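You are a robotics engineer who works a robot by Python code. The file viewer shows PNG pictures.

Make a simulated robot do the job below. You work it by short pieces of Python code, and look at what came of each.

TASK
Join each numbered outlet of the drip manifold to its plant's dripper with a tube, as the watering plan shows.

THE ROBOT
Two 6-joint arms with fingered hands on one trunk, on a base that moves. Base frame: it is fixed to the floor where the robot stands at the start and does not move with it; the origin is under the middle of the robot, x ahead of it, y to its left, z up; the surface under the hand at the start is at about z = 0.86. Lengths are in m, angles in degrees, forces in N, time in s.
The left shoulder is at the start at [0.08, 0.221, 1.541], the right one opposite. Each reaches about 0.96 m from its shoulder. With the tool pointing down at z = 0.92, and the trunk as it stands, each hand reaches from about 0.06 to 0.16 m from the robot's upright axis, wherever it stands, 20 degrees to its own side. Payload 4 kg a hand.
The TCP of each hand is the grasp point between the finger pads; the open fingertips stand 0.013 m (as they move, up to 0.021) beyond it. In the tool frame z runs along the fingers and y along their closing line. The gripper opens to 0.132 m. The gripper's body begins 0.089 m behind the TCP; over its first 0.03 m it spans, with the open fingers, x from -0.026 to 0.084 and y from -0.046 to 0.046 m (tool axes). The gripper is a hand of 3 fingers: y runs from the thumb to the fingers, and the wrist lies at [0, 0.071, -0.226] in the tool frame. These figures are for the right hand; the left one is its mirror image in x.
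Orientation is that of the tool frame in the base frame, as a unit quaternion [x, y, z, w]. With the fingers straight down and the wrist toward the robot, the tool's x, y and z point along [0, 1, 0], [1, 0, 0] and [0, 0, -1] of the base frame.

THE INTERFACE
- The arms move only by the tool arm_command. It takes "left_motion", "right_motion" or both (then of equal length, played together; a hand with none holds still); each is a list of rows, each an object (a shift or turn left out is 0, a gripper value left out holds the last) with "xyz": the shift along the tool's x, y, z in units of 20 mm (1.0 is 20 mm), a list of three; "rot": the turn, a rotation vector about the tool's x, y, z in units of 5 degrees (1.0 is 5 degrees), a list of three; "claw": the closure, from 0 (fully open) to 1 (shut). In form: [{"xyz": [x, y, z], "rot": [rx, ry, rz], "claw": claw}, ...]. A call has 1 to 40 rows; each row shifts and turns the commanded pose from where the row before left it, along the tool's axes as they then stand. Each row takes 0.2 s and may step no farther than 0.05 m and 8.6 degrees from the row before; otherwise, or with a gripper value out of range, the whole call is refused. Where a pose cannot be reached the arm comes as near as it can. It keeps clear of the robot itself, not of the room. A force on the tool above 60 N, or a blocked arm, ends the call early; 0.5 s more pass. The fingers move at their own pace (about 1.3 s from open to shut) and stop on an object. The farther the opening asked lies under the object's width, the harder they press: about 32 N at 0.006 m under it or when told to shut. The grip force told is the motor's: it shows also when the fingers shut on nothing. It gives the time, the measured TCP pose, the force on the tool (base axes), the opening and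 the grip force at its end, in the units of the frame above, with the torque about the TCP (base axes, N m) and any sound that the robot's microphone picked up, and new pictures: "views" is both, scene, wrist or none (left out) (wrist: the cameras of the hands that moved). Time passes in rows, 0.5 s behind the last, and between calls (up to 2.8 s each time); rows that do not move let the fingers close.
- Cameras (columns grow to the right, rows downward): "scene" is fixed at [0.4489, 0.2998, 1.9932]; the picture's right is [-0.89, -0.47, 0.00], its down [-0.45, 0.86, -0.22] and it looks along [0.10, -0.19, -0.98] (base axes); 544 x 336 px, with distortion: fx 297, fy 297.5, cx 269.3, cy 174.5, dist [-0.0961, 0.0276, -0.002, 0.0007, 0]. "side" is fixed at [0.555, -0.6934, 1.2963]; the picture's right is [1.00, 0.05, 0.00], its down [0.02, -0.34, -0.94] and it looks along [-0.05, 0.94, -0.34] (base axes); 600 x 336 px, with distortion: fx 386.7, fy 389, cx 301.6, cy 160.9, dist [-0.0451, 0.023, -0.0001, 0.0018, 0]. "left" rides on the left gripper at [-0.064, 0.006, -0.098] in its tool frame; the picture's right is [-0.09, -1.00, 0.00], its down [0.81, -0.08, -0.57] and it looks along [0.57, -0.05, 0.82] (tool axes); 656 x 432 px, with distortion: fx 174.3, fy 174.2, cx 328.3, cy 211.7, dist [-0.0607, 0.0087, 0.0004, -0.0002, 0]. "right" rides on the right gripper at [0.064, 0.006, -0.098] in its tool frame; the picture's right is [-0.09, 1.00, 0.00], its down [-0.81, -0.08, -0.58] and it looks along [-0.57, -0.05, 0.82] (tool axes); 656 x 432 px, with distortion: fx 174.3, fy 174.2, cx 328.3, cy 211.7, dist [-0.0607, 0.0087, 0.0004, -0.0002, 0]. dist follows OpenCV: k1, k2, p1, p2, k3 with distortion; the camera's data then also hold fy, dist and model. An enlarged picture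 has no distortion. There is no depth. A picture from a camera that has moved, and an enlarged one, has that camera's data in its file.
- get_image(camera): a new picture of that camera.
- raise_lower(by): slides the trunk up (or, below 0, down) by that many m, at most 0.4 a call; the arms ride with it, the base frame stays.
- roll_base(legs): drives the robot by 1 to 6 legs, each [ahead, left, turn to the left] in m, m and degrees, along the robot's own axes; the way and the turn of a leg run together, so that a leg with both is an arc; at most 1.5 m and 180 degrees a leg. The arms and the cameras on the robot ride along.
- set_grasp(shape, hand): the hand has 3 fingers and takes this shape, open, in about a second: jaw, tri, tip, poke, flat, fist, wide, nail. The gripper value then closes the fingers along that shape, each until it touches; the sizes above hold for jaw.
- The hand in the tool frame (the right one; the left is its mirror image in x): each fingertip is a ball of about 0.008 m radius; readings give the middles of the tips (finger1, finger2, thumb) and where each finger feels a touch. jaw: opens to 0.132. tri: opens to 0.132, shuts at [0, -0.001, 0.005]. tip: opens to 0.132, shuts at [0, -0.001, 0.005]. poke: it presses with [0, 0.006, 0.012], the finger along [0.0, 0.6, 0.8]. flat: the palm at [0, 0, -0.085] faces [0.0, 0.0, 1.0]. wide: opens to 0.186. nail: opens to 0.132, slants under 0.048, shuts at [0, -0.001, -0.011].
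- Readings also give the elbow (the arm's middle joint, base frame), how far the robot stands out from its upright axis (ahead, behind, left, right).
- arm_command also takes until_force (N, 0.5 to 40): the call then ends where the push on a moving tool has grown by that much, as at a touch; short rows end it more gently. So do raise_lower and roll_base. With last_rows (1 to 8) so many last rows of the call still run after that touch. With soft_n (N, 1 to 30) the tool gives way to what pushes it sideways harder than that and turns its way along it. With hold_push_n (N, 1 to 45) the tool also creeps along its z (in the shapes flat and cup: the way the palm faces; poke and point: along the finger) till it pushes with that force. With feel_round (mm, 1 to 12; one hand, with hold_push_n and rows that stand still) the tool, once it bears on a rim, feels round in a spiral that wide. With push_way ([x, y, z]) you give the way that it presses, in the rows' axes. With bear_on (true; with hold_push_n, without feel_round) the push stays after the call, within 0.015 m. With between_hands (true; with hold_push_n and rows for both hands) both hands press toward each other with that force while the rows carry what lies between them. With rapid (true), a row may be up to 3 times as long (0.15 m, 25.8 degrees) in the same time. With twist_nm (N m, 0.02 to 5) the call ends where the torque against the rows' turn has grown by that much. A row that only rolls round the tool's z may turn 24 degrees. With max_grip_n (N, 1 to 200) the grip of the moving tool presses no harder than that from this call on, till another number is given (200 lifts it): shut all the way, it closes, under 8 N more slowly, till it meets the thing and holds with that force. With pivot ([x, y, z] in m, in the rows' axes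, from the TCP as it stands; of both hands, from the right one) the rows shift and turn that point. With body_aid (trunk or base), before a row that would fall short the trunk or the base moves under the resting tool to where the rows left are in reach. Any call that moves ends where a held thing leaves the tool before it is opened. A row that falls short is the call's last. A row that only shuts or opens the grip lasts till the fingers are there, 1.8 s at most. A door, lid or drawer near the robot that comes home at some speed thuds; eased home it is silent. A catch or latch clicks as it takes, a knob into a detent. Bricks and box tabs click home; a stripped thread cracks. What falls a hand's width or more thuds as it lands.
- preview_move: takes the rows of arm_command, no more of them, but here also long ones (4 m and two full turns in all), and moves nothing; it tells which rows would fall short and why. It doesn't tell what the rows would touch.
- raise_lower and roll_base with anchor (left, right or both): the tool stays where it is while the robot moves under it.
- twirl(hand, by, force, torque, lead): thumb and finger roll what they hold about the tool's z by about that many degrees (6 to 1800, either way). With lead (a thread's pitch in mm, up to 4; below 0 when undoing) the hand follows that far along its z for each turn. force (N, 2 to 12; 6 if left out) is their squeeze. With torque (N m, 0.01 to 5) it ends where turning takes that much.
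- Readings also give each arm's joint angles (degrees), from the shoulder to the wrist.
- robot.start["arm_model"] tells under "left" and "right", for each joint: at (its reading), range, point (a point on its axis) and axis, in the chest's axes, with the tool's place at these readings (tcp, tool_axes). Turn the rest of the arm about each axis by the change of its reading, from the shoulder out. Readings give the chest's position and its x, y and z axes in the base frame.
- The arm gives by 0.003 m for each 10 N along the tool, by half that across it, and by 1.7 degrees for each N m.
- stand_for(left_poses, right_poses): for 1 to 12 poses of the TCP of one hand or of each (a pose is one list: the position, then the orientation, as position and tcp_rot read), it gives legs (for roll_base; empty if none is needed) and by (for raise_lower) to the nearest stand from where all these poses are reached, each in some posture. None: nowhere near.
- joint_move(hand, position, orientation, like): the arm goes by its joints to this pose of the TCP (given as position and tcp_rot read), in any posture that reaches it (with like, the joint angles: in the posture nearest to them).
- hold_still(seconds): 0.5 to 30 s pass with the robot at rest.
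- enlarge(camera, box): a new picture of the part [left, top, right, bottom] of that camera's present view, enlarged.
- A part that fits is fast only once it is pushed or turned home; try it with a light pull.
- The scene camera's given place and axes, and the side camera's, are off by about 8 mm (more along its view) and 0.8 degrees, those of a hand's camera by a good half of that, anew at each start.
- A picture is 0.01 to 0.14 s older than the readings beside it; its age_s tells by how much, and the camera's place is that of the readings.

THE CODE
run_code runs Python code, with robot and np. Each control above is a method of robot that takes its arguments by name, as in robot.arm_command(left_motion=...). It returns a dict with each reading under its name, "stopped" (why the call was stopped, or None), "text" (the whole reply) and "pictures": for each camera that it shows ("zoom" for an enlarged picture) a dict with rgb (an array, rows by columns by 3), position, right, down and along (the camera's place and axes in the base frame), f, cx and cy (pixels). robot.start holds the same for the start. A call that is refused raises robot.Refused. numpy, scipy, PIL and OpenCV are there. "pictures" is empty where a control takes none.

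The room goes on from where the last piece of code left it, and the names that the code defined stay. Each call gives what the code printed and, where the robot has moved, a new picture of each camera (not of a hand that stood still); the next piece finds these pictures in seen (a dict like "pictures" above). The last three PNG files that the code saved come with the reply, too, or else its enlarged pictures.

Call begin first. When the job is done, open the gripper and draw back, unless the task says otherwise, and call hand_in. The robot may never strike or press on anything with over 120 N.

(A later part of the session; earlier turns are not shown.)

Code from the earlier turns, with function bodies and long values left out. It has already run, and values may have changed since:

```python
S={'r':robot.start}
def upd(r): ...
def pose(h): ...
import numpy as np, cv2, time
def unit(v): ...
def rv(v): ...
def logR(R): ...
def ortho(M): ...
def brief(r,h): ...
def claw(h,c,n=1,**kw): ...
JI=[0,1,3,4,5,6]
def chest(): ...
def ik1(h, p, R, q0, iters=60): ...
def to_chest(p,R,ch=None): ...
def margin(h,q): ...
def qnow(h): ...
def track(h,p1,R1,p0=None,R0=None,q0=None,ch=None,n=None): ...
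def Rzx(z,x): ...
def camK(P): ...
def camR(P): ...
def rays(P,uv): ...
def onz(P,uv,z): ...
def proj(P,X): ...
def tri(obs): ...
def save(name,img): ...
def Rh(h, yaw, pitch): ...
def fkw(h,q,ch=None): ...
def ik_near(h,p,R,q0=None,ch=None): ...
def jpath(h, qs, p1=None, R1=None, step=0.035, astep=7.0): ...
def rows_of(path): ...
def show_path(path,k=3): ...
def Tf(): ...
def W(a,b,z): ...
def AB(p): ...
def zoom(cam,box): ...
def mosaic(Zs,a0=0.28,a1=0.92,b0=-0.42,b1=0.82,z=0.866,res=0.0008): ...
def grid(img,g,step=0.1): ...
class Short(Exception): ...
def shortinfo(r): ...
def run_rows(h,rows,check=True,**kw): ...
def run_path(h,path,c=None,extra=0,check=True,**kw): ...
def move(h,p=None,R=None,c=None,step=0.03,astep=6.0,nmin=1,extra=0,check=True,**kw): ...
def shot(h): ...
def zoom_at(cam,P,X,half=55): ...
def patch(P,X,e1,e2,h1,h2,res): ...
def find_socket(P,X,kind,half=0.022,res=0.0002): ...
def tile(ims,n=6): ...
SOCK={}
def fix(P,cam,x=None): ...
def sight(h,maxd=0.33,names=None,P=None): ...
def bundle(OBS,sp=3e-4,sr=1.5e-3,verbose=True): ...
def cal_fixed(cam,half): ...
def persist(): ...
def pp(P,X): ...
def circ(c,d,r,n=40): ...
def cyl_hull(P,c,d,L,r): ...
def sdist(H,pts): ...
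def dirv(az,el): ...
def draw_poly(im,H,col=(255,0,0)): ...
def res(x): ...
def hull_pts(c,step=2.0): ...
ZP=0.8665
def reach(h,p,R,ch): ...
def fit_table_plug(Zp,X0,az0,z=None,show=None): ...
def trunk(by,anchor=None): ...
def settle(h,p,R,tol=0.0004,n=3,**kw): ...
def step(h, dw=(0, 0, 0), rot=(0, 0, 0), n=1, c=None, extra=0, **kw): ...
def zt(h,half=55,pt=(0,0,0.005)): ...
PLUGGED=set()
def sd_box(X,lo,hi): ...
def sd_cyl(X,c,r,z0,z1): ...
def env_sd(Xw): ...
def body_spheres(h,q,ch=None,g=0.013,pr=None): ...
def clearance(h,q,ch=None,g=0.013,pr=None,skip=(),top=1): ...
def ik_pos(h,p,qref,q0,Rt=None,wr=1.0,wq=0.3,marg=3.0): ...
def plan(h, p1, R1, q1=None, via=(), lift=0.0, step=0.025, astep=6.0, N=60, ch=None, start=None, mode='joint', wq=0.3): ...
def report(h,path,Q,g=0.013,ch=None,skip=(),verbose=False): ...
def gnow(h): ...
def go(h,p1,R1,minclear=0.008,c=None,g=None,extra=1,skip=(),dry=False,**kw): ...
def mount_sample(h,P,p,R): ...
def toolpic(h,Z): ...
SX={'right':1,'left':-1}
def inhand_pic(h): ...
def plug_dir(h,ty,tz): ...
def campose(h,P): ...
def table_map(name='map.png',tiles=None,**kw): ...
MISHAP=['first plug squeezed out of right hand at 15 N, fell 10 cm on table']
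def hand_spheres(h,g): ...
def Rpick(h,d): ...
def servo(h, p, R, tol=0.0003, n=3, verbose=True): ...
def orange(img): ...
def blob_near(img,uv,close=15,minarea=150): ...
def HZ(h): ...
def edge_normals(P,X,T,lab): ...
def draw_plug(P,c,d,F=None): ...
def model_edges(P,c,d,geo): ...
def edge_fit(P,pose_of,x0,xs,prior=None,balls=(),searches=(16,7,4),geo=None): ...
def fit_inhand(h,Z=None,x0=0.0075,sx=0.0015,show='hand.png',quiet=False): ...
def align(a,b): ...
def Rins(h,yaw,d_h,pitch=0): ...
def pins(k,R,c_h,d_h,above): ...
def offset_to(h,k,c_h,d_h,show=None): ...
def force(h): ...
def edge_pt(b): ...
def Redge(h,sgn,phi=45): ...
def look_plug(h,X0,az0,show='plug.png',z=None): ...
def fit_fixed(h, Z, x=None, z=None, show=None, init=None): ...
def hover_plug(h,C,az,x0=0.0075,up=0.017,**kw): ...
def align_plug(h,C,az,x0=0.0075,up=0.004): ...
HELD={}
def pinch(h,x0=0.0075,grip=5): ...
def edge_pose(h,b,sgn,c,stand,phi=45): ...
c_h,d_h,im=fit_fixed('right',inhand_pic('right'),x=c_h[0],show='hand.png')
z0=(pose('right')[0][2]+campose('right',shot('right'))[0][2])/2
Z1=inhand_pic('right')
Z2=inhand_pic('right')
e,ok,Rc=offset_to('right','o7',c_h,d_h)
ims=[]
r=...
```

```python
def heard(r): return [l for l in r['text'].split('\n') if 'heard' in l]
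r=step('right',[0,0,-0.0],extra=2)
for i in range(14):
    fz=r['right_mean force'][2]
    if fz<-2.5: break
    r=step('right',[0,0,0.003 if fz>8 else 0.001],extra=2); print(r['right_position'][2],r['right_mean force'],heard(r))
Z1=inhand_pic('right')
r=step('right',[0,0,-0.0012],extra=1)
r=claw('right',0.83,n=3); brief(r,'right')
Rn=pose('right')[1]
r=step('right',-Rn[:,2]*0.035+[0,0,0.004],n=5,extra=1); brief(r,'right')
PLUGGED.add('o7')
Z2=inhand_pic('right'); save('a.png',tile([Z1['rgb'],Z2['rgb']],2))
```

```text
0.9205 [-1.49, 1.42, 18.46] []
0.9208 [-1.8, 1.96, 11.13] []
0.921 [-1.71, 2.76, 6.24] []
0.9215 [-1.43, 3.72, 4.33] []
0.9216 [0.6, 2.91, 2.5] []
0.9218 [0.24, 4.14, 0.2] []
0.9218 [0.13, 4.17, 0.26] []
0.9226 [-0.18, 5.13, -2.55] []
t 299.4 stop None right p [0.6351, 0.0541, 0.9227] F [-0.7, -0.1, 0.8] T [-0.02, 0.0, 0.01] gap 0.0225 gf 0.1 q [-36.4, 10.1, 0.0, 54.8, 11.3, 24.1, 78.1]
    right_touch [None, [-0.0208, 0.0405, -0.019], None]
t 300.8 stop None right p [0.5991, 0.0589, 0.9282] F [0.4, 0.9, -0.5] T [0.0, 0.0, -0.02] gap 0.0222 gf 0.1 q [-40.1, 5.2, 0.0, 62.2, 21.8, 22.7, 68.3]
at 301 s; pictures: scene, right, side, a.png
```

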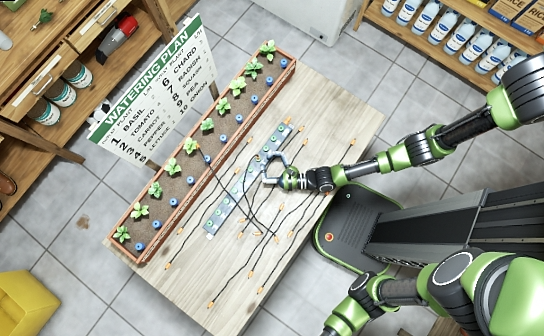

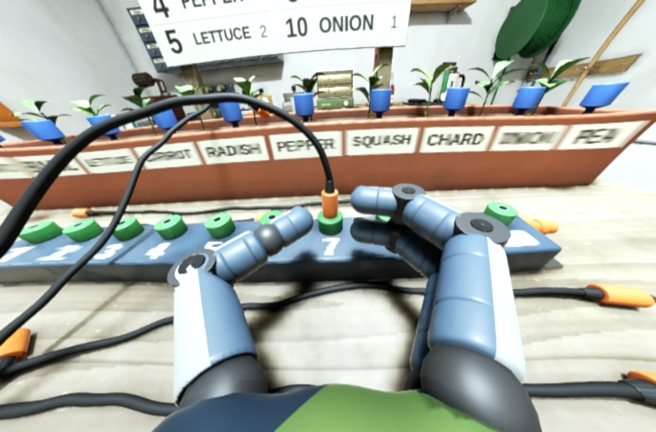

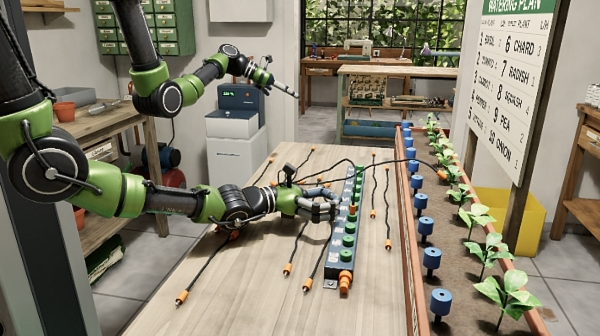

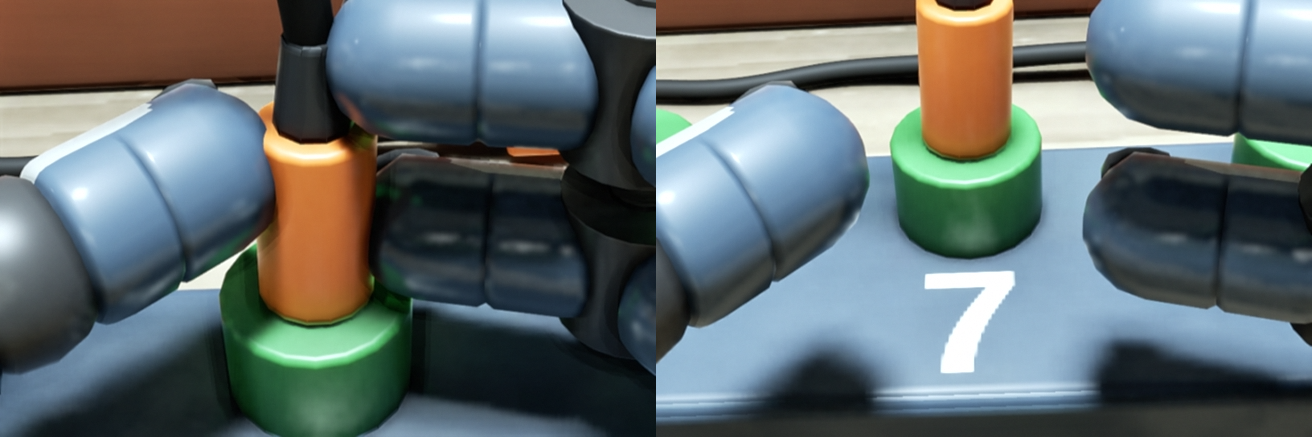

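```python
r=step('right',W(0.0,-0.03,0.05),n=3)
r=go('right',W(0.56,-0.08,1.03),Rh('right',0,35),q1=[-10,-8,0,110,40,-50,60]); brief(r,'right')
r=go('right',[0.56,-0.36,1.06],Rh('right',-20,45)); brief(r,'right')
img,g,Zs=table_map(a0=0.28,a1=0.92,b0=-0.3,b1=0.72)
```

```text
rows 9 start (0.0386, 'po7', 'tip') min (0.0515, 'po7', 'dj') at 1 end (0.1391, 'manifold', 'tip') margin 25 q [  2 -15 122  48 -63  62]
t 304.2 stop None right p [0.5427, -0.1562, 1.0278] F [0.1, -0.4, -1.0] T [0.02, 0.02, -0.01] gap 0.0222 gf 0.0 q [1.6, -15.2, 0.0, 121.7, 48.5, -62.4, 61.2]
rows 9 start (0.1372, 'manifold', 'tip') min (0.1417, 'planter', 'tip') at 9 end (0.1417, 'planter', 'tip') margin 24 q [ 26  -2 121  45 -81  75]
t 306.5 stop None right p [0.562, -0.36, 1.061] F [0.0, -0.5, -0.4] T [0.02, 0.01, 0.03] gap 0.0225 gf 0.0 q [26.4, -2.1, 0.0, 120.6, 45.0, -81.4, 75.2]
at 306 s; pictures: scene, right, side, map.png
```

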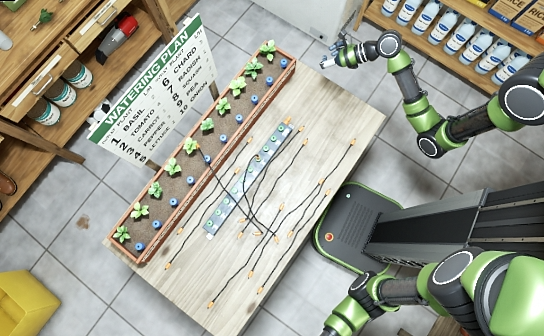

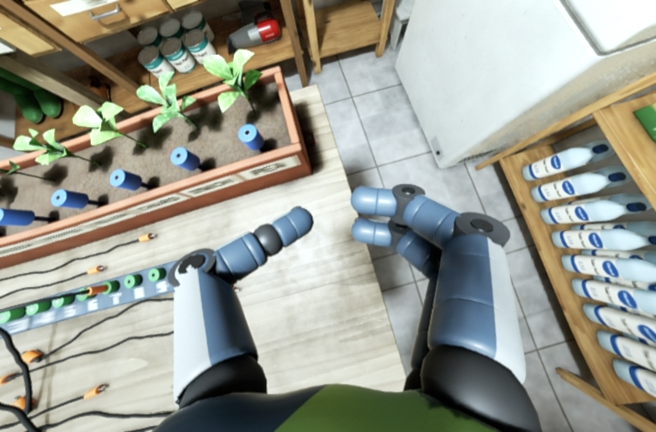

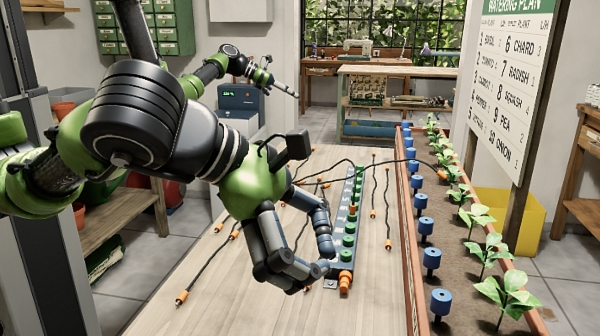

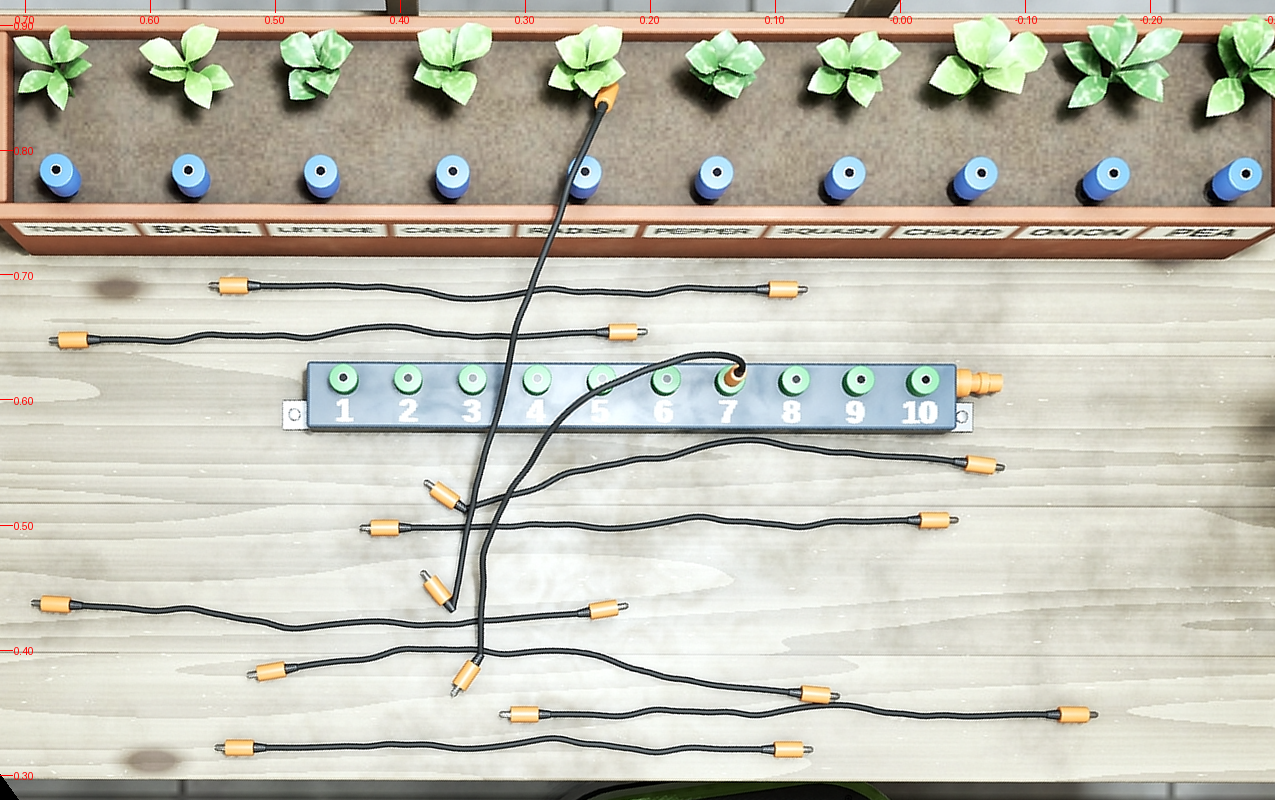

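```python
Ps=fix(seen['scene'],'scene')
print('shelf feet',onz(Ps,[(355,32),(437,88)],0.0)); print('freezer corner',onz(Ps,[(333,46)],0.0))
Pr=fix(seen['right'],'right'); print('from right cam: freezer foot, shelf foot',onz(Pr,[(441,166),(478,168),(545,352)],0.0))
Pl=fix(shot('left'),'left'); save('a.png',Pl['rgb']); print(Pl['position'])
Pd=fix(shot('side'),'side'); z=zoom('side',[0,0,300,336]); save('b.png',z['rgb'])
print(S['r']['stands out'],S['r']['left_elbow'],S['r']['right_elbow'],chest()[0])
```

```text
shelf feet [[ 0.5868 -1.4093 -0.    ]
 [-0.1624 -1.26    0.    ]]
freezer corner [[ 0.6877 -1.2081  0.    ]]
from right cam: freezer foot, shelf foot [[ 0.7116 -1.2099  0.    ]
 [ 0.5921 -1.4434  0.    ]
 [-0.6111 -1.2301  0.    ]]
[0.3655 0.6852 1.1615]
[0.576, 0.29, 0.788, 0.437] [0.1126, 0.3061, 1.0999] [0.1011, -0.2314, 1.089] [0.0018 0.0003 1.4669]
at 306 s; pictures: a.png, b.png
```

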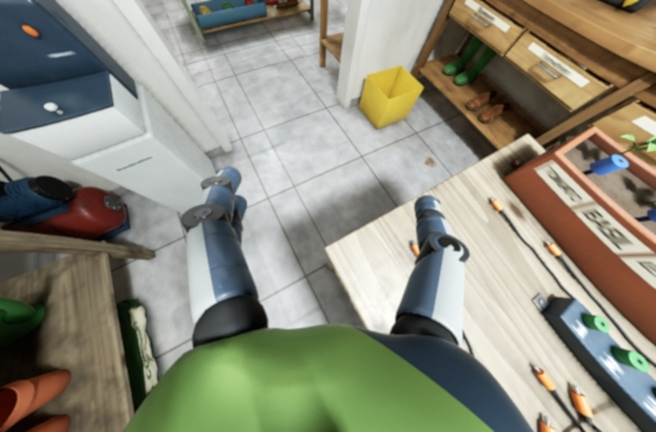

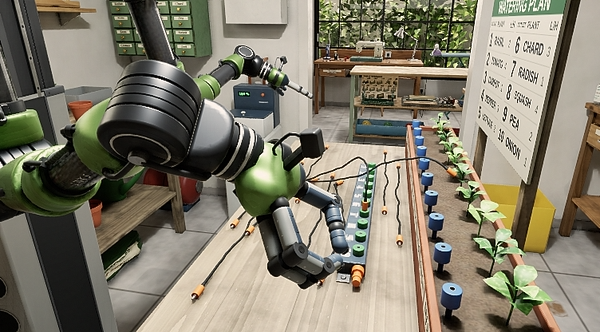

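```python
print('left bench foot, softener foot',onz(Pl,[(154,255),(215,172)],0.0),'lower shelf edge',onz(Pl,[(108,258),(130,425)],0.25))
lib=r'''
def base_ab():
    x,y,hd=S['r']['robot x, y, heading']; return AB(np.array([x,y,0.]))[:2],hd
SEEDS=([0,15,0,70,30,-70,60],[0,15,0,70,0,-70,140],[0,15,0,70,20,-90,-30],[0,15,0,70,10,25,80],[0,15,0,70,90,-40,0],[0,15,0,70,-10,-70,-120])
def selfok(h,q):
    return q[1]>-13 or (q[1]>-22 and q[0]<-5)
def score_q(h,q):
    m=min(115-abs(q[5]),172-abs(q[6]),164-abs(q[4]),(q[3]-15)*0.7,(140-q[3]),(q[1]+18)*1.2,107-abs(q[0]),(q[0]+55)*1.0)
    return m
def best_q(h,p,R,ch,seeds=SEEDS,clear=False,g=0.012):
    pc,Rc=to_chest(p,R,ch); best=(-99,None)
    sh=np.array([0.074,-0.221*SX[h],0.0]); w=pc+Rc@np.array([0,0.0707,-0.2256])
    if np.linalg.norm(w-sh)>0.725: return best
    for q0 in seeds:
        q,e=ik1(h,pc,Rc,q0,20)
        if e<5e-4:
            s=score_q(h,q)
            if clear: s=min(s,1500*clearance(h,q,ch,g,skip=('tip','dist','dj','mid','mj','prox','base','palm','cam'))[0])
            if s>best[0]: best=(s,q)
    return best
def stance_table(h,p,R,As=(0,-0.06,-0.12),Bs=None,Zs=(1.585,),clear=False,seeds=SEEDS):
    Bs=np.arange(-0.35,0.6,0.1) if Bs is None else Bs
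    for z in Zs:
        for a in As:
            print('z %.2f a %.2f'%(z,a),' '.join('%.2f:%3.0f'%(b,best_q(h,p,R,(W(a,b,z),np.eye(3)),seeds,clear)[0]) for b in Bs))
def roll_to(a,b,anchor=None):
    (a0,b0),hd=base_ab(); d=W(a-a0,b-b0,0); t=np.radians(hd); leg=[float(d[0]*np.cos(t)+d[1]*np.sin(t)),float(-d[0]*np.sin(t)+d[1]*np.cos(t)),float(-hd)]
    r=upd(robot.roll_base(legs=[leg],**({'anchor':anchor} if anchor else {})))
    print('base',np.round(base_ab()[0],3),base_ab()[1],r['stopped'])
    if r['stopped']: raise Short('base '+str(r['stopped']))
    return r
def trunk_to(z,anchor=None):
    by=z-S['r']['chest position'][2]; by=min(by,S['r']['trunk travel left (down, up)'][1]-0.001)
    if abs(by)>0.004: return trunk(by,anchor)
'''
open('lib26.py','w').write(lib); exec(lib)
t0=time.time()
dR=dirv(np.radians(-98),0); Bs=np.arange(-0.4,0.25,0.1)
print('T5 A'); stance_table('right',W(0.349,-0.13,0.876),Rpick('right',dR),Bs=Bs,seeds=SEEDS[:3])
print('T6 A'); stance_table('right',W(0.321,0.095,0.876),Rpick('right',dR),Bs=Bs,seeds=SEEDS[:3])
print('o8'); Ri=Rins('right',-8,[-1,0,0]); stance_table('right',pins('o8',Ri,c_h,d_h,-0.009),Ri,Bs=Bs,Zs=(1.52,1.46),clear=True,seeds=SEEDS[3:5])
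print(time.time()-t0)
```

```text
left bench foot, softener foot [[-0.4298  1.3901  0.    ]
 [ 0.1611  1.722   0.    ]] lower shelf edge [[-0.461   1.3639  0.25  ]
 [-0.5794  0.6503  0.25  ]]
T5 A
z 1.58 a 0.00 -0.40:-99 -0.30: 13 -0.20:  9 -0.10:  2 -0.00:-99 0.10:-99 0.20:-99
z 1.58 a -0.06 -0.40:-99 -0.30:  2 -0.20: 10 -0.10:  3 -0.00:-99 0.10:-99 0.20:-99
z 1.58 a -0.12 -0.40:-99 -0.30:-99 -0.20: 13 -0.10:  6 -0.00:  1 0.10:  0 0.20:  3
T6 A
z 1.58 a 0.00 -0.40:-99 -0.30:-99 -0.20:-99 -0.10:  8 -0.00: 11 0.10:  4 0.20:-99
z 1.58 a -0.06 -0.40:-99 -0.30:-99 -0.20:-99 -0.10:  3 -0.00: 11 0.10:  4 0.20:-99
z 1.58 a -0.12 -0.40:-99 -0.30:-99 -0.20:-99 -0.10:-99 -0.00: 15 0.10:  5 0.20:  0
o8
z 1.52 a 0.00 -0.40:-99 -0.30:-99 -0.20:-99 -0.10:-99 -0.00: 16 0.10: 13 0.20:  4
z 1.52 a -0.06 -0.40:-99 -0.30:-99 -0.20:-99 -0.10:-99 -0.00:-99 0.10: 12 0.20:  4
z 1.52 a -0.12 -0.40:-99 -0.30:-99 -0.20:-99 -0.10:-99 -0.00:-99 0.10:-99 0.20:-99
z 1.46 a 0.00 -0.40:-99 -0.30:-99 -0.20:-99 -0.10: 14 -0.00: 23 0.10:  6 0.20: -2
z 1.46 a -0.06 -0.40:-99 -0.30:-99 -0.20:-99 -0.10:  1 -0.00: 17 0.10:  4 0.20: -2
z 1.46 a -0.12 -0.40:-99 -0.30:-99 -0.20:-99 -0.10:-99 -0.00: 10 0.10:  5 0.20: -1
1.639204978942871
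at 306 s; pictures: none, as the robot has not moved
```

```python
lib=r'''
def heard(r): return [l for l in r['text'].split('\n') if 'heard' in l]
def where(h):
    pc,Rc=campose(h,shot(h)); return 0.65*pc+0.35*pose(h)[0],Rc
def mforce(h): r=S['r']; return np.array(r.get(h+'_mean force',r[h+'_force']))
def refit(h,show=None):
    c,d,im=fit_fixed(h,inhand_pic(h),x=HELD[h][0][0],show=show); HELD[h]=(c,d); return im
def best_stance(h,poses,As=(0,-0.06),Bs=None,Zs=(1.585,),clear=False,seeds=SEEDS,wmove=8,top=3):
    (a0,b0),hd=base_ab(); Bs=np.r_[np.arange(-0.35,0.56,0.05),b0] if Bs is None else Bs; out=[]
    for z in Zs:
        for a in As:
            for b in Bs:
                ch=(W(a,b,z),np.eye(3)); s=99; qs=[]
                for p,R in poses:
                    s1,q=best_q(h,p,R,ch,seeds,clear); s=min(s,s1); qs.append(q)
                    if s<0: break
                if s>=0: out.append((min(s,22)-wmove*np.hypot(a-a0,b-b0),s,a,b,z,qs))
    out.sort(key=lambda t:-t[0])
    for o in out[:top]: print('  stance score %.0f a %.2f b %.2f z %.2f'%o[1:5],[np.round(q[JI]).astype(int).tolist() for q in o[5]])
    return out[0][2:] if out else None
def seat(h,b,sgn,via=None,q1=None,bias=0.0012,goal=-0.0116,moved=False):
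    c,d=HELD[h]; ims=[]; A,B=Tf(); up=(A+np.array([0,0,1.]))/np.sqrt(2)
    pe,Re=edge_pose(h,b,sgn,c,0.004); pe=pe+up*bias; zt=Re[:,2]
    if not moved:
        p0=pose(h)[0]
        go(h,pe,Re,via=([p0+unit(np.r_[(pe-p0)[:2],0])*0.012+[0,0,0.014]] if via is None else via)+[pe-zt*0.022],minclear=0.001,step=0.018,astep=6,q1=q1)
    ims.append(refit(h)); c,d=HELD[h]
    for st in (0.002,0.0005):
        pe,Re=edge_pose(h,b,sgn,c,st); pe=pe+up*bias; pc,Rc=where(h); e=pe-pc; e-=B*(e@B)
        step(h,e,np.degrees(logR(Re@Rc.T)) if st>0.001 else (0,0,0))
    upd(robot.arm_command(**{h+'_motion':[{'claw':1.0}]*2},max_grip_n=2.5)); tries=0
    for i in range(14):
        r=step(h,zt*(0.002 if i<2 else 0.001),n=2,extra=2); F=AB(mforce(h)); ang=np.degrees(np.arctan2(F[2],-F[0])); Fn=np.hypot(F[0],F[2])
        if Fn<2.0 and i<5: continue
        im=refit(h); c,d=HELD[h]; print('   push %.1f N at %.0f deg'%(Fn,ang))
        if c[2]<goal: break
        if Fn>3.5 and (ang<24 or ang>70) and tries<2 and c[2]>-0.0105:
            tries+=1; k=0.0003*Fn+0.002; step(h,-zt*k); step(h,up*(0.002 if ang<24 else -0.002)); step(h,zt*(k-0.0015))
        if Fn>13: print('   force limit'); break
    ims.append(im)
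    step(h,-zt*0.008,n=3); r=upd(robot.arm_command(**{h+'_motion':[{'claw':1.0}]*3},max_grip_n=6))
    ims.append(refit(h)); c,d=HELD[h]; print('  touch',r.get(h+'_touch'))
    save('seat.png',tile([i[:,150:500] for i in ims],4))
    if not -0.0128<c[2]<-0.0100: raise Short('seat off: %s'%c)
    step(h,-zt*0.02,n=2)
def insert(h,k,push=16.5):
    c,d=HELD[h]; ims=[]
    for above in (0.008,0.005,0.0025):
        e,ok,Rc=offset_to(h,k,c,d)
        if not ok and above>0.004: raise Short('hole not seen')
        if not ok: e[:2]=0
        w=np.degrees(logR(align(Rc@d,[0,0,-1]))) if above>0.006 else np.zeros(3)
        e=e-(rv(np.radians(w))-np.eye(3))@Rc@(c+d*0.0203)
        step(h,np.r_[e[:2]*(1 if above>0.006 else 0.75),min(0,e[2]+above)],w,extra=1)
    upd(robot.arm_command(**{h+'_motion':[{'claw':1.0}]*2},max_grip_n=13)); ims.append(inhand_pic(h)['rgb'])
    r=step(h,[0,0,-0.011],n=11,until_force=3.5); pc,Rc=where(h); dep=SOCK[k][2]-(pc+Rc@(c+d*0.0203))[2]
    print('  first touch: depth %.1f mm'%(dep*1000),r[h+'_force'],r[h+'_wrist_torque'],heard(r)); ims.append(inhand_pic(h)['rgb'])
    save('ins.png',tile([i[:,130:530] for i in ims],4))
    if r['stopped'] and 'left the tool' in r['stopped']: raise Short(r['stopped'])
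    return ims
def push_home(h,k,ims,push=16.5):
    c,d=HELD[h]; r=step(h,[0,0,-0.022],n=22,until_force=push); hs=heard(r)
    pc,Rc=where(h); dep=SOCK[k][2]-(pc+Rc@(c+d*0.0203))[2]
    print('  pushed: depth %.1f mm'%(dep*1000),r[h+'_force'],r[h+'_wrist_torque'],hs,(r['stopped'] or '')[:70]); ims.append(inhand_pic(h)['rgb'])
    save('ins.png',tile([i[:,130:530] for i in ims[-4:]],4))
    return any('snap' in x for x in hs)
def release(h,k,ims,back=0.035):
    r=step(h,extra=2)
    for i in range(12):
        fz=mforce(h)[2]
        if fz<-2.0: break
        r=step(h,[0,0,min(0.004,max(0.001,0.0004*(fz+2.5)))],extra=2)
    print('  pull',mforce(h),heard(r)); step(h,[0,0,-0.001])
    claw(h,0.83,n=3); Rn=pose(h)[1]; PLUGGED.add(k); HELD.pop(h,None)
    r=step(h,-Rn[:,2]*back+[0,0,0.005],n=5,extra=1); print('  after',r[h+'_force'],r.get(h+'_touch'),heard(r))
    P=fix(shot(h),h); ims.append(zoom_at(h,P,SOCK[k]+[0,0,0.01],60)['rgb']); save('ins.png',tile([i[:,130:530] for i in ims[-4:]],4))
'''
open('lib27.py','w').write(lib); exec(lib)
C=W(0.349,-0.138,ZP); az=np.radians(-98); dR=dirv(az,0)
cg=np.array([-0.0075,0,-0.007])
st=best_stance('right',[(C-dR*0.0075+[0,0,0.01],Rpick('right',dR)),edge_pose('right',0.0,-1,cg,0)],seeds=SEEDS[:3],Bs=np.arange(-0.3,0.1,0.03),Zs=(1.585,1.57))
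Ri=Rins('right',7,[-1,0,0]); best_stance('right',[(pins('d7',Ri,c_h,d_h,0),Ri)],Zs=(1.55,1.5,1.46),seeds=SEEDS[3:5],Bs=np.arange(-0.3,0.2,0.05),top=6)
```

```text
stance score 5 a 0.00 b -0.15 z 1.58 [[-28, 4, 73, 24, -110, 38], [-38, 30, 34, -4, -61, 47]]
  stance score 5 a 0.00 b -0.18 z 1.57 [[-32, 6, 73, 26, -110, 42], [-40, 35, 28, -4, -60, 50]]
  stance score 3 a 0.00 b -0.12 z 1.58 [[-24, 1, 77, 22, -112, 34], [-35, 24, 44, -4, -65, 45]]
  stance score 27 a 0.00 b -0.00 z 1.50 [[-12, 19, 53, 113, -39, -29]]
  stance score 35 a 0.00 b -0.00 z 1.46 [[-12, 16, 65, 103, -36, -16]]
  stance score 30 a 0.00 b 0.05 z 1.50 [[-6, 16, 58, 108, -44, -24]]
  stance score 37 a 0.00 b 0.05 z 1.46 [[-6, 13, 68, 99, -42, -12]]
  stance score 22 a 0.00 b -0.05 z 1.50 [[-17, 23, 47, 121, -35, -36]]
  stance score 31 a 0.00 b -0.05 z 1.46 [[-17, 20, 59, 108, -31, -21]]
at 306 s; pictures: none, as the robot has not moved
```

```python
r=trunk_to(1.585)
r=go('right',[0.24,-0.62,1.05],Rh('right',-60,55)); brief(r,'right')
P=fix(shot('right'),'right'); z=fix(zoom_at('right',P,np.array([0.25,-0.3,0.2]),110),'right'); 
im=z['rgb'].copy()
for zz,col in ((0.0,(255,0,0)),(0.2,(0,0,255))):
    for a in (0.25,0.30,0.35):
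        uv=pp(z,[W(a,-0.4,zz),W(a,0.1,zz)]); cv2.line(im,tuple(int(v) for v in uv[0]),tuple(int(v) for v in uv[1]),col,1)
save('a.png',im)
```

```text
rows 20 start (0.2121, 'plants', 'tip') min (0.2198, 'plants', 'tip') at 1 end (0.2862, 'table', 'mj') margin 23 q [ 84  -9 109  50 -89  57]
t 313.2 stop None right p [0.2383, -0.6207, 1.0509] F [0.3, -0.5, 0.9] T [0.0, 0.02, 0.02] gap 0.0225 gf 0.1 q [84.6, -8.5, 0.0, 109.2, 50.4, -89.1, 56.8]
at 313 s; pictures: scene, right, left, side, a.png
```

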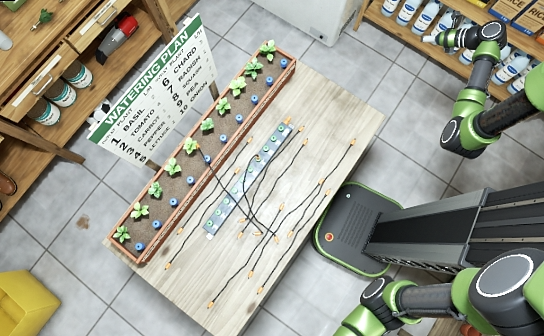

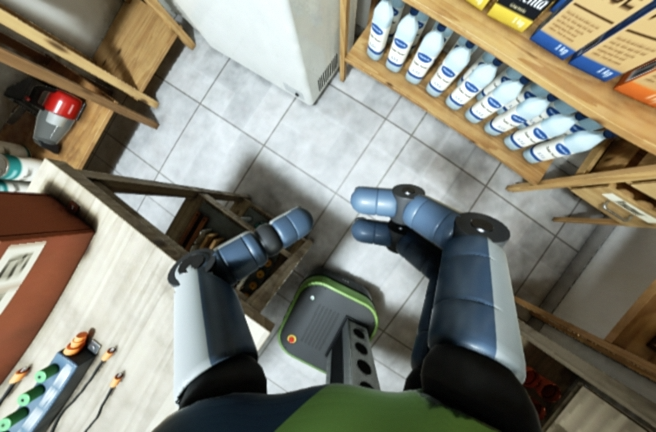

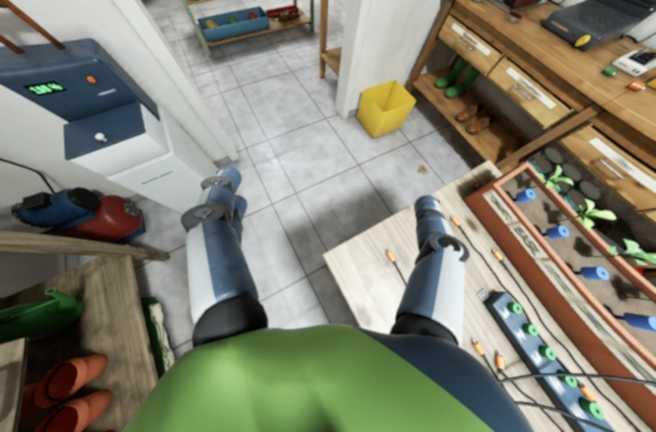

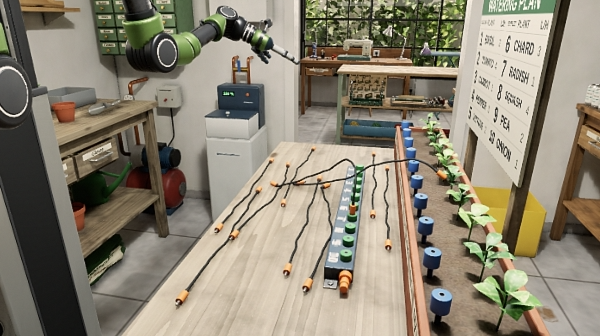

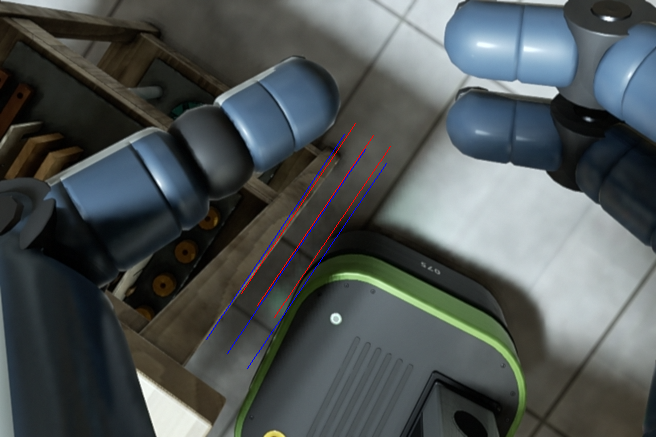

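```python
r=go('right',[0.56,-0.36,1.10],Rh('right',-10,45))
r=roll_to(-0.005,-0.16)
r=go('right',W(0.52,-0.05,0.98),Rh('right',10,50)); brief(r,'right')
o,v=sight('right',maxd=0.3)
for x in o: print(x['k'],np.round(AB(x['X']-SOCK[x['k']])*1000,1),round(x['rad']*1000,2))
```

```text
rows 20 start (0.2874, 'table', 'mj') min (0.1725, 'd10', 'tip') at 20 end (0.1725, 'd10', 'tip') margin 25 q [ 30  -3 108  53 -82  56]
base [-0.007 -0.161] -0.4 None
rows 20 start (0.2332, 'planter', 'dj') min (0.1076, 'manifold', 'tip') at 20 end (0.1076, 'manifold', 'tip') margin 35 q [-27  -2  89  40 -46  74]
t 324.3 stop None right p [0.5106, -0.117, 0.9789] F [0.1, -0.7, 0.1] T [-0.02, -0.05, 0.02] gap 0.0225 gf 0.1 q [-27.1, -1.6, 0.0, 88.4, 40.3, -46.1, 74.1]
o8 [0.1 0.8 0. ] 3.96
o9 [0.1 0.5 0. ] 3.96
o10 [0.2 0.3 0. ] 3.96
at 324 s; pictures: scene, right, left, side, 709_zoom.png, 710_zoom.png, 711_zoom.png
```

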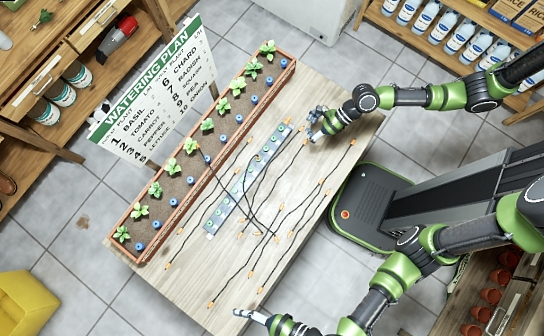

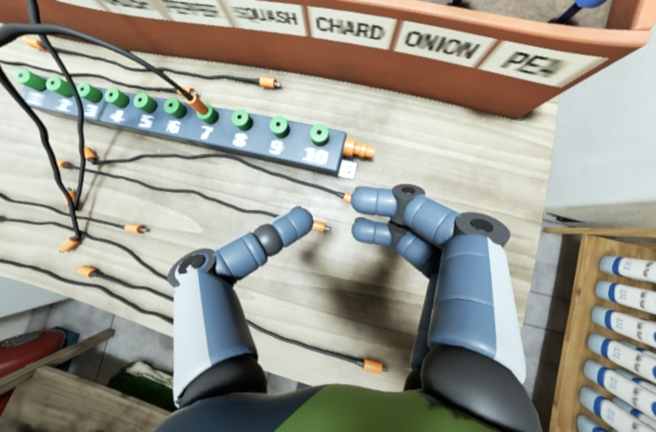

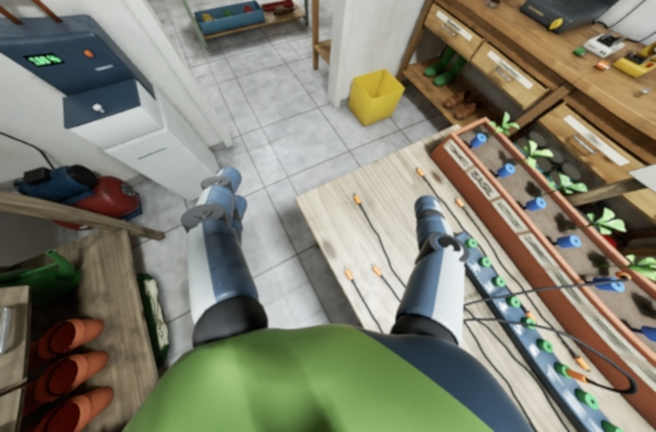

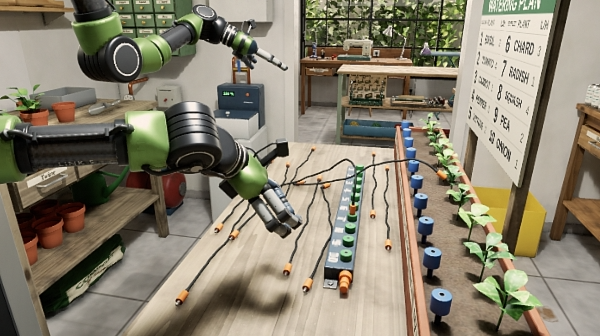

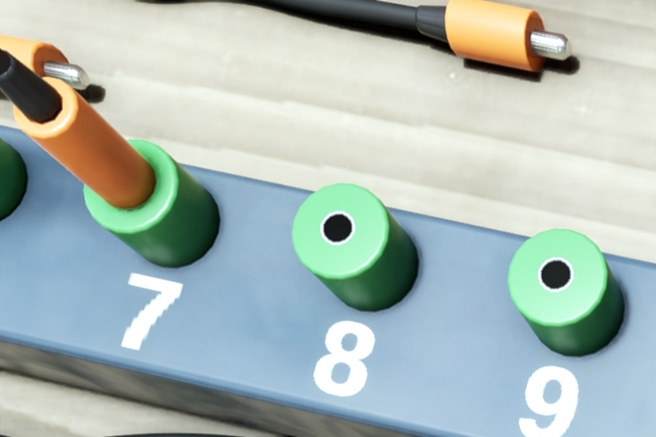

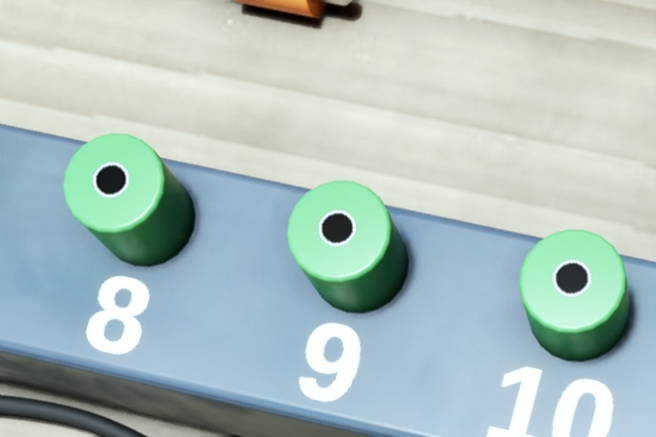

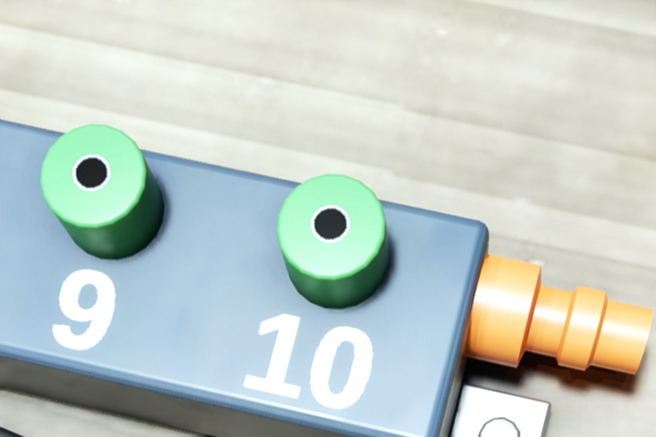

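```python
r=claw('right',0.8,max_grip_n=5)
r=go('right',W(0.39,-0.13,0.91),Rh('right',45,75),minclear=0.02)
C,az,q,_=look_plug('right',C,az); print(AB(C),np.degrees(az),q)
r=hover_plug('right',C,az,via=[np.r_[C[:2],0.895]],minclear=0.012)
C,az=align_plug('right',C,az)
im=pinch('right')
r=step('right',[0,0,0.012],n=3)
seat('right',0.0,-1)
```

```text
rows 8 start (0.1046, 'manifold', 'tip') min (0.0475, 'table', 'tip') at 8 end (0.0475, 'table', 'tip') margin 23 q [-18  -5  88  42 -92  55]
[ 0.3506 -0.1544  0.8665] -82.40970556513332 0
rows 10 start (0.0477, 'table', 'tip') min (0.0168, 'table', 'tip') at 10 end (0.0168, 'table', 'tip') margin 1 q [ -30    5   73   15 -114   23]
  plug [ 0.349  -0.1371  0.8665] az -97.9 q 89 corr [  2.9  19.3 -14.1] [ -0.2  -0.2 -15.7]
  plug [ 0.3475 -0.1385  0.8665] az -98.1 q 87 corr [-0.8  0.1  0.9] [ 0.3 -0.1 -0. ]
  in hand: c [-8.72 -0.02 -7.7 ] tilt y,z [0.  0.6] z at f1,th,f2 [-7.9 -7.8 -7.7] [27, 40, 21] rms 0.46
t 337.9 stop None right p [0.3269, -0.1772, 0.8575] F [0.7, -0.9, 1.8] T [0.01, 0.01, 0.01] gap 0.0071 gf 4.8 q [-29.2, 6.0, 0.0, 67.9, 23.7, -106.1, 37.2]
    right_touch [[0.0114, 0.0049, -0.009], [-0.0111, 0.0052, -0.0104], [0.0002, -0.006, -0.01]]
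  in hand: c [-7.83  0.19 -7.7 ] tilt y,z [-4.2 -0.2] z at f1,th,f2 [-7.6 -7.7 -7.7] [26, 12, 21] rms 0.62
rows 20 start (0.0104, 'table', 'tip') min (0.0082, 'manifold', 'tip') at 20 end (0.0082, 'manifold', 'tip') margin 6 q [-38  31  33  -4 -61  48]
Traceback (most recent call last):
  File "code71", line 9, in <module>
    seat('right',0.0,-1)
    ~~~~^^^^^^^^^^^^^^^^
Short: STOPPED stopped in row 4 (right hand): the held thing left the tool; the commanded pose is now the measured one
at 340 s; pictures: scene, right, side, plug.png
```

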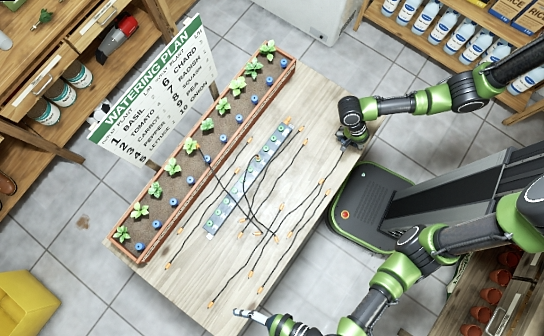

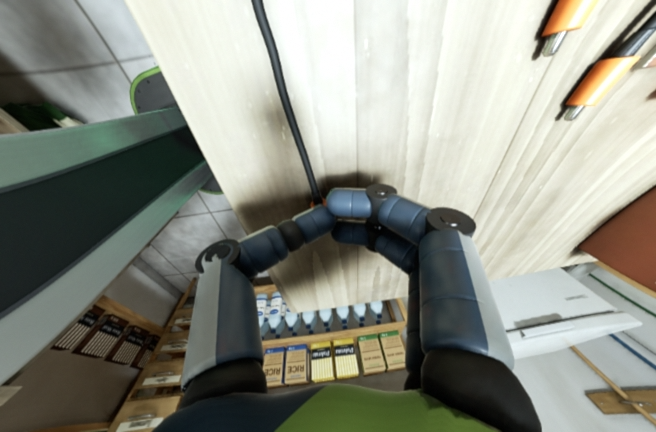

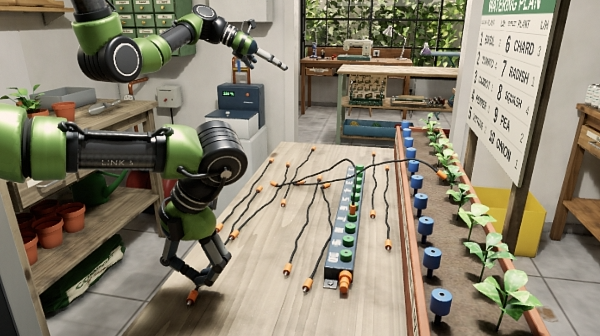

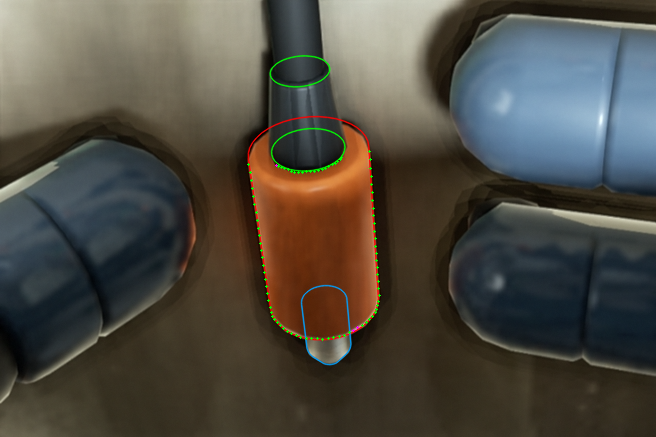

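```python
MISHAP.append('nail pinch lost T5 plug ~2-3 cm over table')
r=claw('right',0.8,n=2)
r=go('right',pose('right')[0]+[0,0,0.005],pose('right')[1])
C,az,q,_=look_plug('right',W(0.365,-0.125,ZP),az); print(AB(C),np.degrees(az),q)
```

```text
rows 1 start (0.0235, 'table', 'tip') min (0.0285, 'table', 'tip') at 1 end (0.0285, 'table', 'tip') margin 7 q [ -31    6   74   21 -108   42]
[ 0.365  -0.1348  0.8665] -91.87354446578752 90
at 342 s; pictures: scene, right, side, plug.png
```

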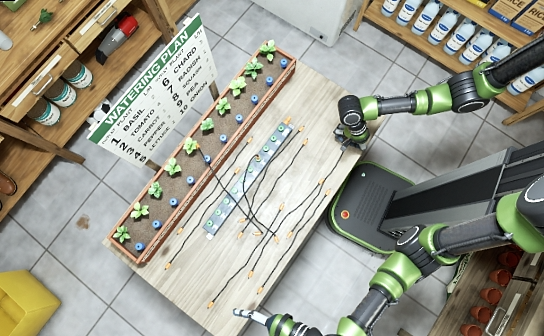

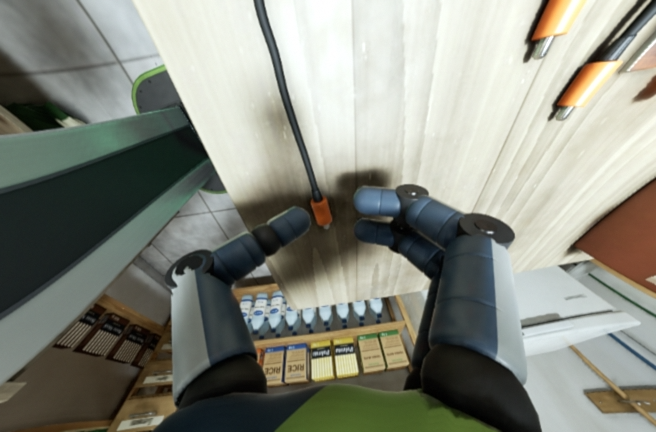

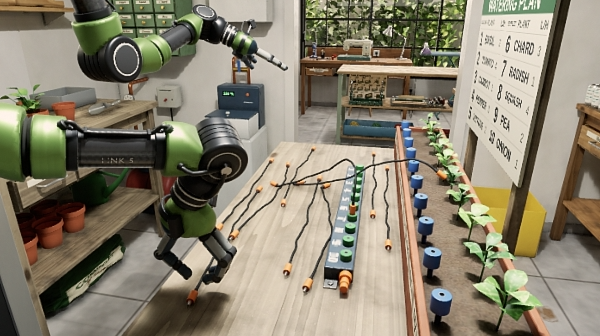

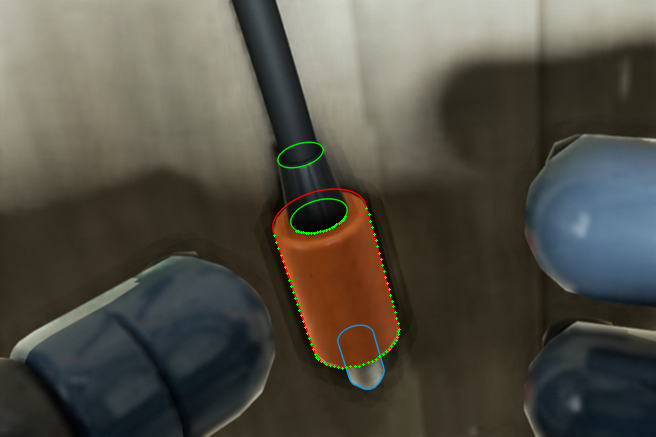

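```python
r=hover_plug('right',C,az,minclear=0.012)
C,az=align_plug('right',C,az)
ims=[pinch('right')]
def log(tag):
    r=S['r']; print(tag,r['time'],r['stopped'],r['right_finger_gap'],r['right_finger_force'],r.get('right_touch'),r['right_fingertips']); ims.append(refit('right'))
r=step('right',[0,0,0.006],n=3); log('lift')
r=upd(robot.hold_still(seconds=2)); log('wait')
r=upd(robot.hold_still(seconds=2)); log('wait')
r=step('right',W(0.015,0,0),n=3); log('a')
r=step('right',W(0,0.015,0),n=3); log('b')
r=step('right',W(0.02,0,0.003),n=1); log('a fast')
save('a.png',tile([i[:,170:480] for i in ims],7))
```

```text
rows 2 start (0.0282, 'table', 'tip') min (0.0168, 'table', 'tip') at 2 end (0.0168, 'table', 'tip') margin 4 q [ -29    8   69   21 -111   32]
  plug [ 0.3657 -0.1351  0.8665] az -92.1 q 79 corr [  1.    1.5 -13.9] [-0.1  0.5 -0.2]
  plug [ 0.3655 -0.1348  0.8665] az -91.8 q 68 corr [0.1 0.2 0.2] [ 0.3 -0.1 -0.1]
  in hand: c [-7.53 -0.46 -7.7 ] tilt y,z [-0.1  0.5] z at f1,th,f2 [-7.9 -7.8 -7.7] [27, 40, 21] rms 0.56
t 349.5 stop None right p [0.3438, -0.1751, 0.8572] F [-1.3, -0.4, 2.7] T [-0.01, -0.02, -0.01] gap 0.0065 gf 4.7 q [-29.2, 9.4, 0.0, 63.5, 20.2, -107.6, 31.0]
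    right_touch [[0.0109, 0.0039, -0.0095], [-0.0108, 0.006, -0.0098], [-0.0005, -0.0057, -0.01]]
  in hand: c [-7.6   0.01 -7.7 ] tilt y,z [-4.3 -0. ] z at f1,th,f2 [-7.7 -7.7 -7.7] [28, 12, 21] rms 0.51
lift 350.5 None 0.0063 4.8 [[0.0106, 0.0035, -0.0091], [-0.0112, 0.0062, -0.0082], [0.0007, -0.0048, -0.0094]] [[0.0123, 0.0102, -0.0106], [-0.0119, 0.0119, -0.0093], [0.0, -0.0112, -0.0119]]
  in hand: c [-7.6   0.02 -7.04] tilt y,z [-4.5  0.2] z at f1,th,f2 [-7.1 -7.1 -7. ] [28, 10, 21] rms 0.61
wait 352.5 None 0.0063 4.5 [[0.0106, 0.0036, -0.0089], [-0.0114, 0.0063, -0.0093], [0.0, -0.005, -0.0099]] [[0.0123, 0.0102, -0.0106], [-0.0119, 0.0119, -0.0093], [0.0, -0.0112, -0.0119]]
  in hand: c [-7.6   0.03 -7.04] tilt y,z [-4.5  0.2] z at f1,th,f2 [-7.1 -7.1 -7. ] [28, 10, 21] rms 0.61
wait 354.5 None 0.0063 5.2 [[0.0108, 0.0026, -0.0086], [-0.0108, 0.0056, -0.0092], [0.0002, -0.0047, -0.0094]] [[0.0123, 0.0102, -0.0106], [-0.0119, 0.0119, -0.0093], [0.0, -0.0112, -0.0119]]
  in hand: c [-7.6   0.03 -7.04] tilt y,z [-4.5  0.1] z at f1,th,f2 [-7.1 -7.1 -7. ] [26, 10, 21] rms 0.57
a 355.4 None 0.0063 5.1 [[0.0104, 0.0043, -0.0089], [-0.0108, 0.006, -0.0096], [-0.0007, -0.0053, -0.0107]] [[0.0123, 0.0102, -0.0106], [-0.0119, 0.0119, -0.0093], [0.0, -0.0112, -0.0119]]
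  in hand: c [-7.6   0.05 -7.03] tilt y,z [-4.3  0.2] z at f1,th,f2 [-7.1 -7.1 -7. ] [28, 10, 21] rms 0.59
b 356.4 None 0.0063 5.0 [[0.0118, 0.0037, -0.0095], [-0.0111, 0.0061, -0.0091], [0.0004, -0.0053, -0.01]] [[0.0123, 0.0102, -0.0106], [-0.0119, 0.0119, -0.0093], [0.0, -0.0112, -0.0119]]
  in hand: c [-7.6   0.06 -7.05] tilt y,z [-4.3  0.1] z at f1,th,f2 [-7.1 -7.1 -7. ] [28, 10, 21] rms 0.55
a fast 357.6 None 0.0062 4.9 [[0.0111, 0.004, -0.0086], [-0.0108, 0.006, -0.0084], [0.0007, -0.0048, -0.0112]] [[0.0123, 0.0102, -0.0106], [-0.0119, 0.0119, -0.0093], [0.0, -0.0112, -0.0119]]
  in hand: c [-7.6   0.08 -7.02] tilt y,z [-4.3  0. ] z at f1,th,f2 [-7. -7. -7.] [26, 10, 21] rms 0.56
at 358 s; pictures: scene, right, side, plug.png
```

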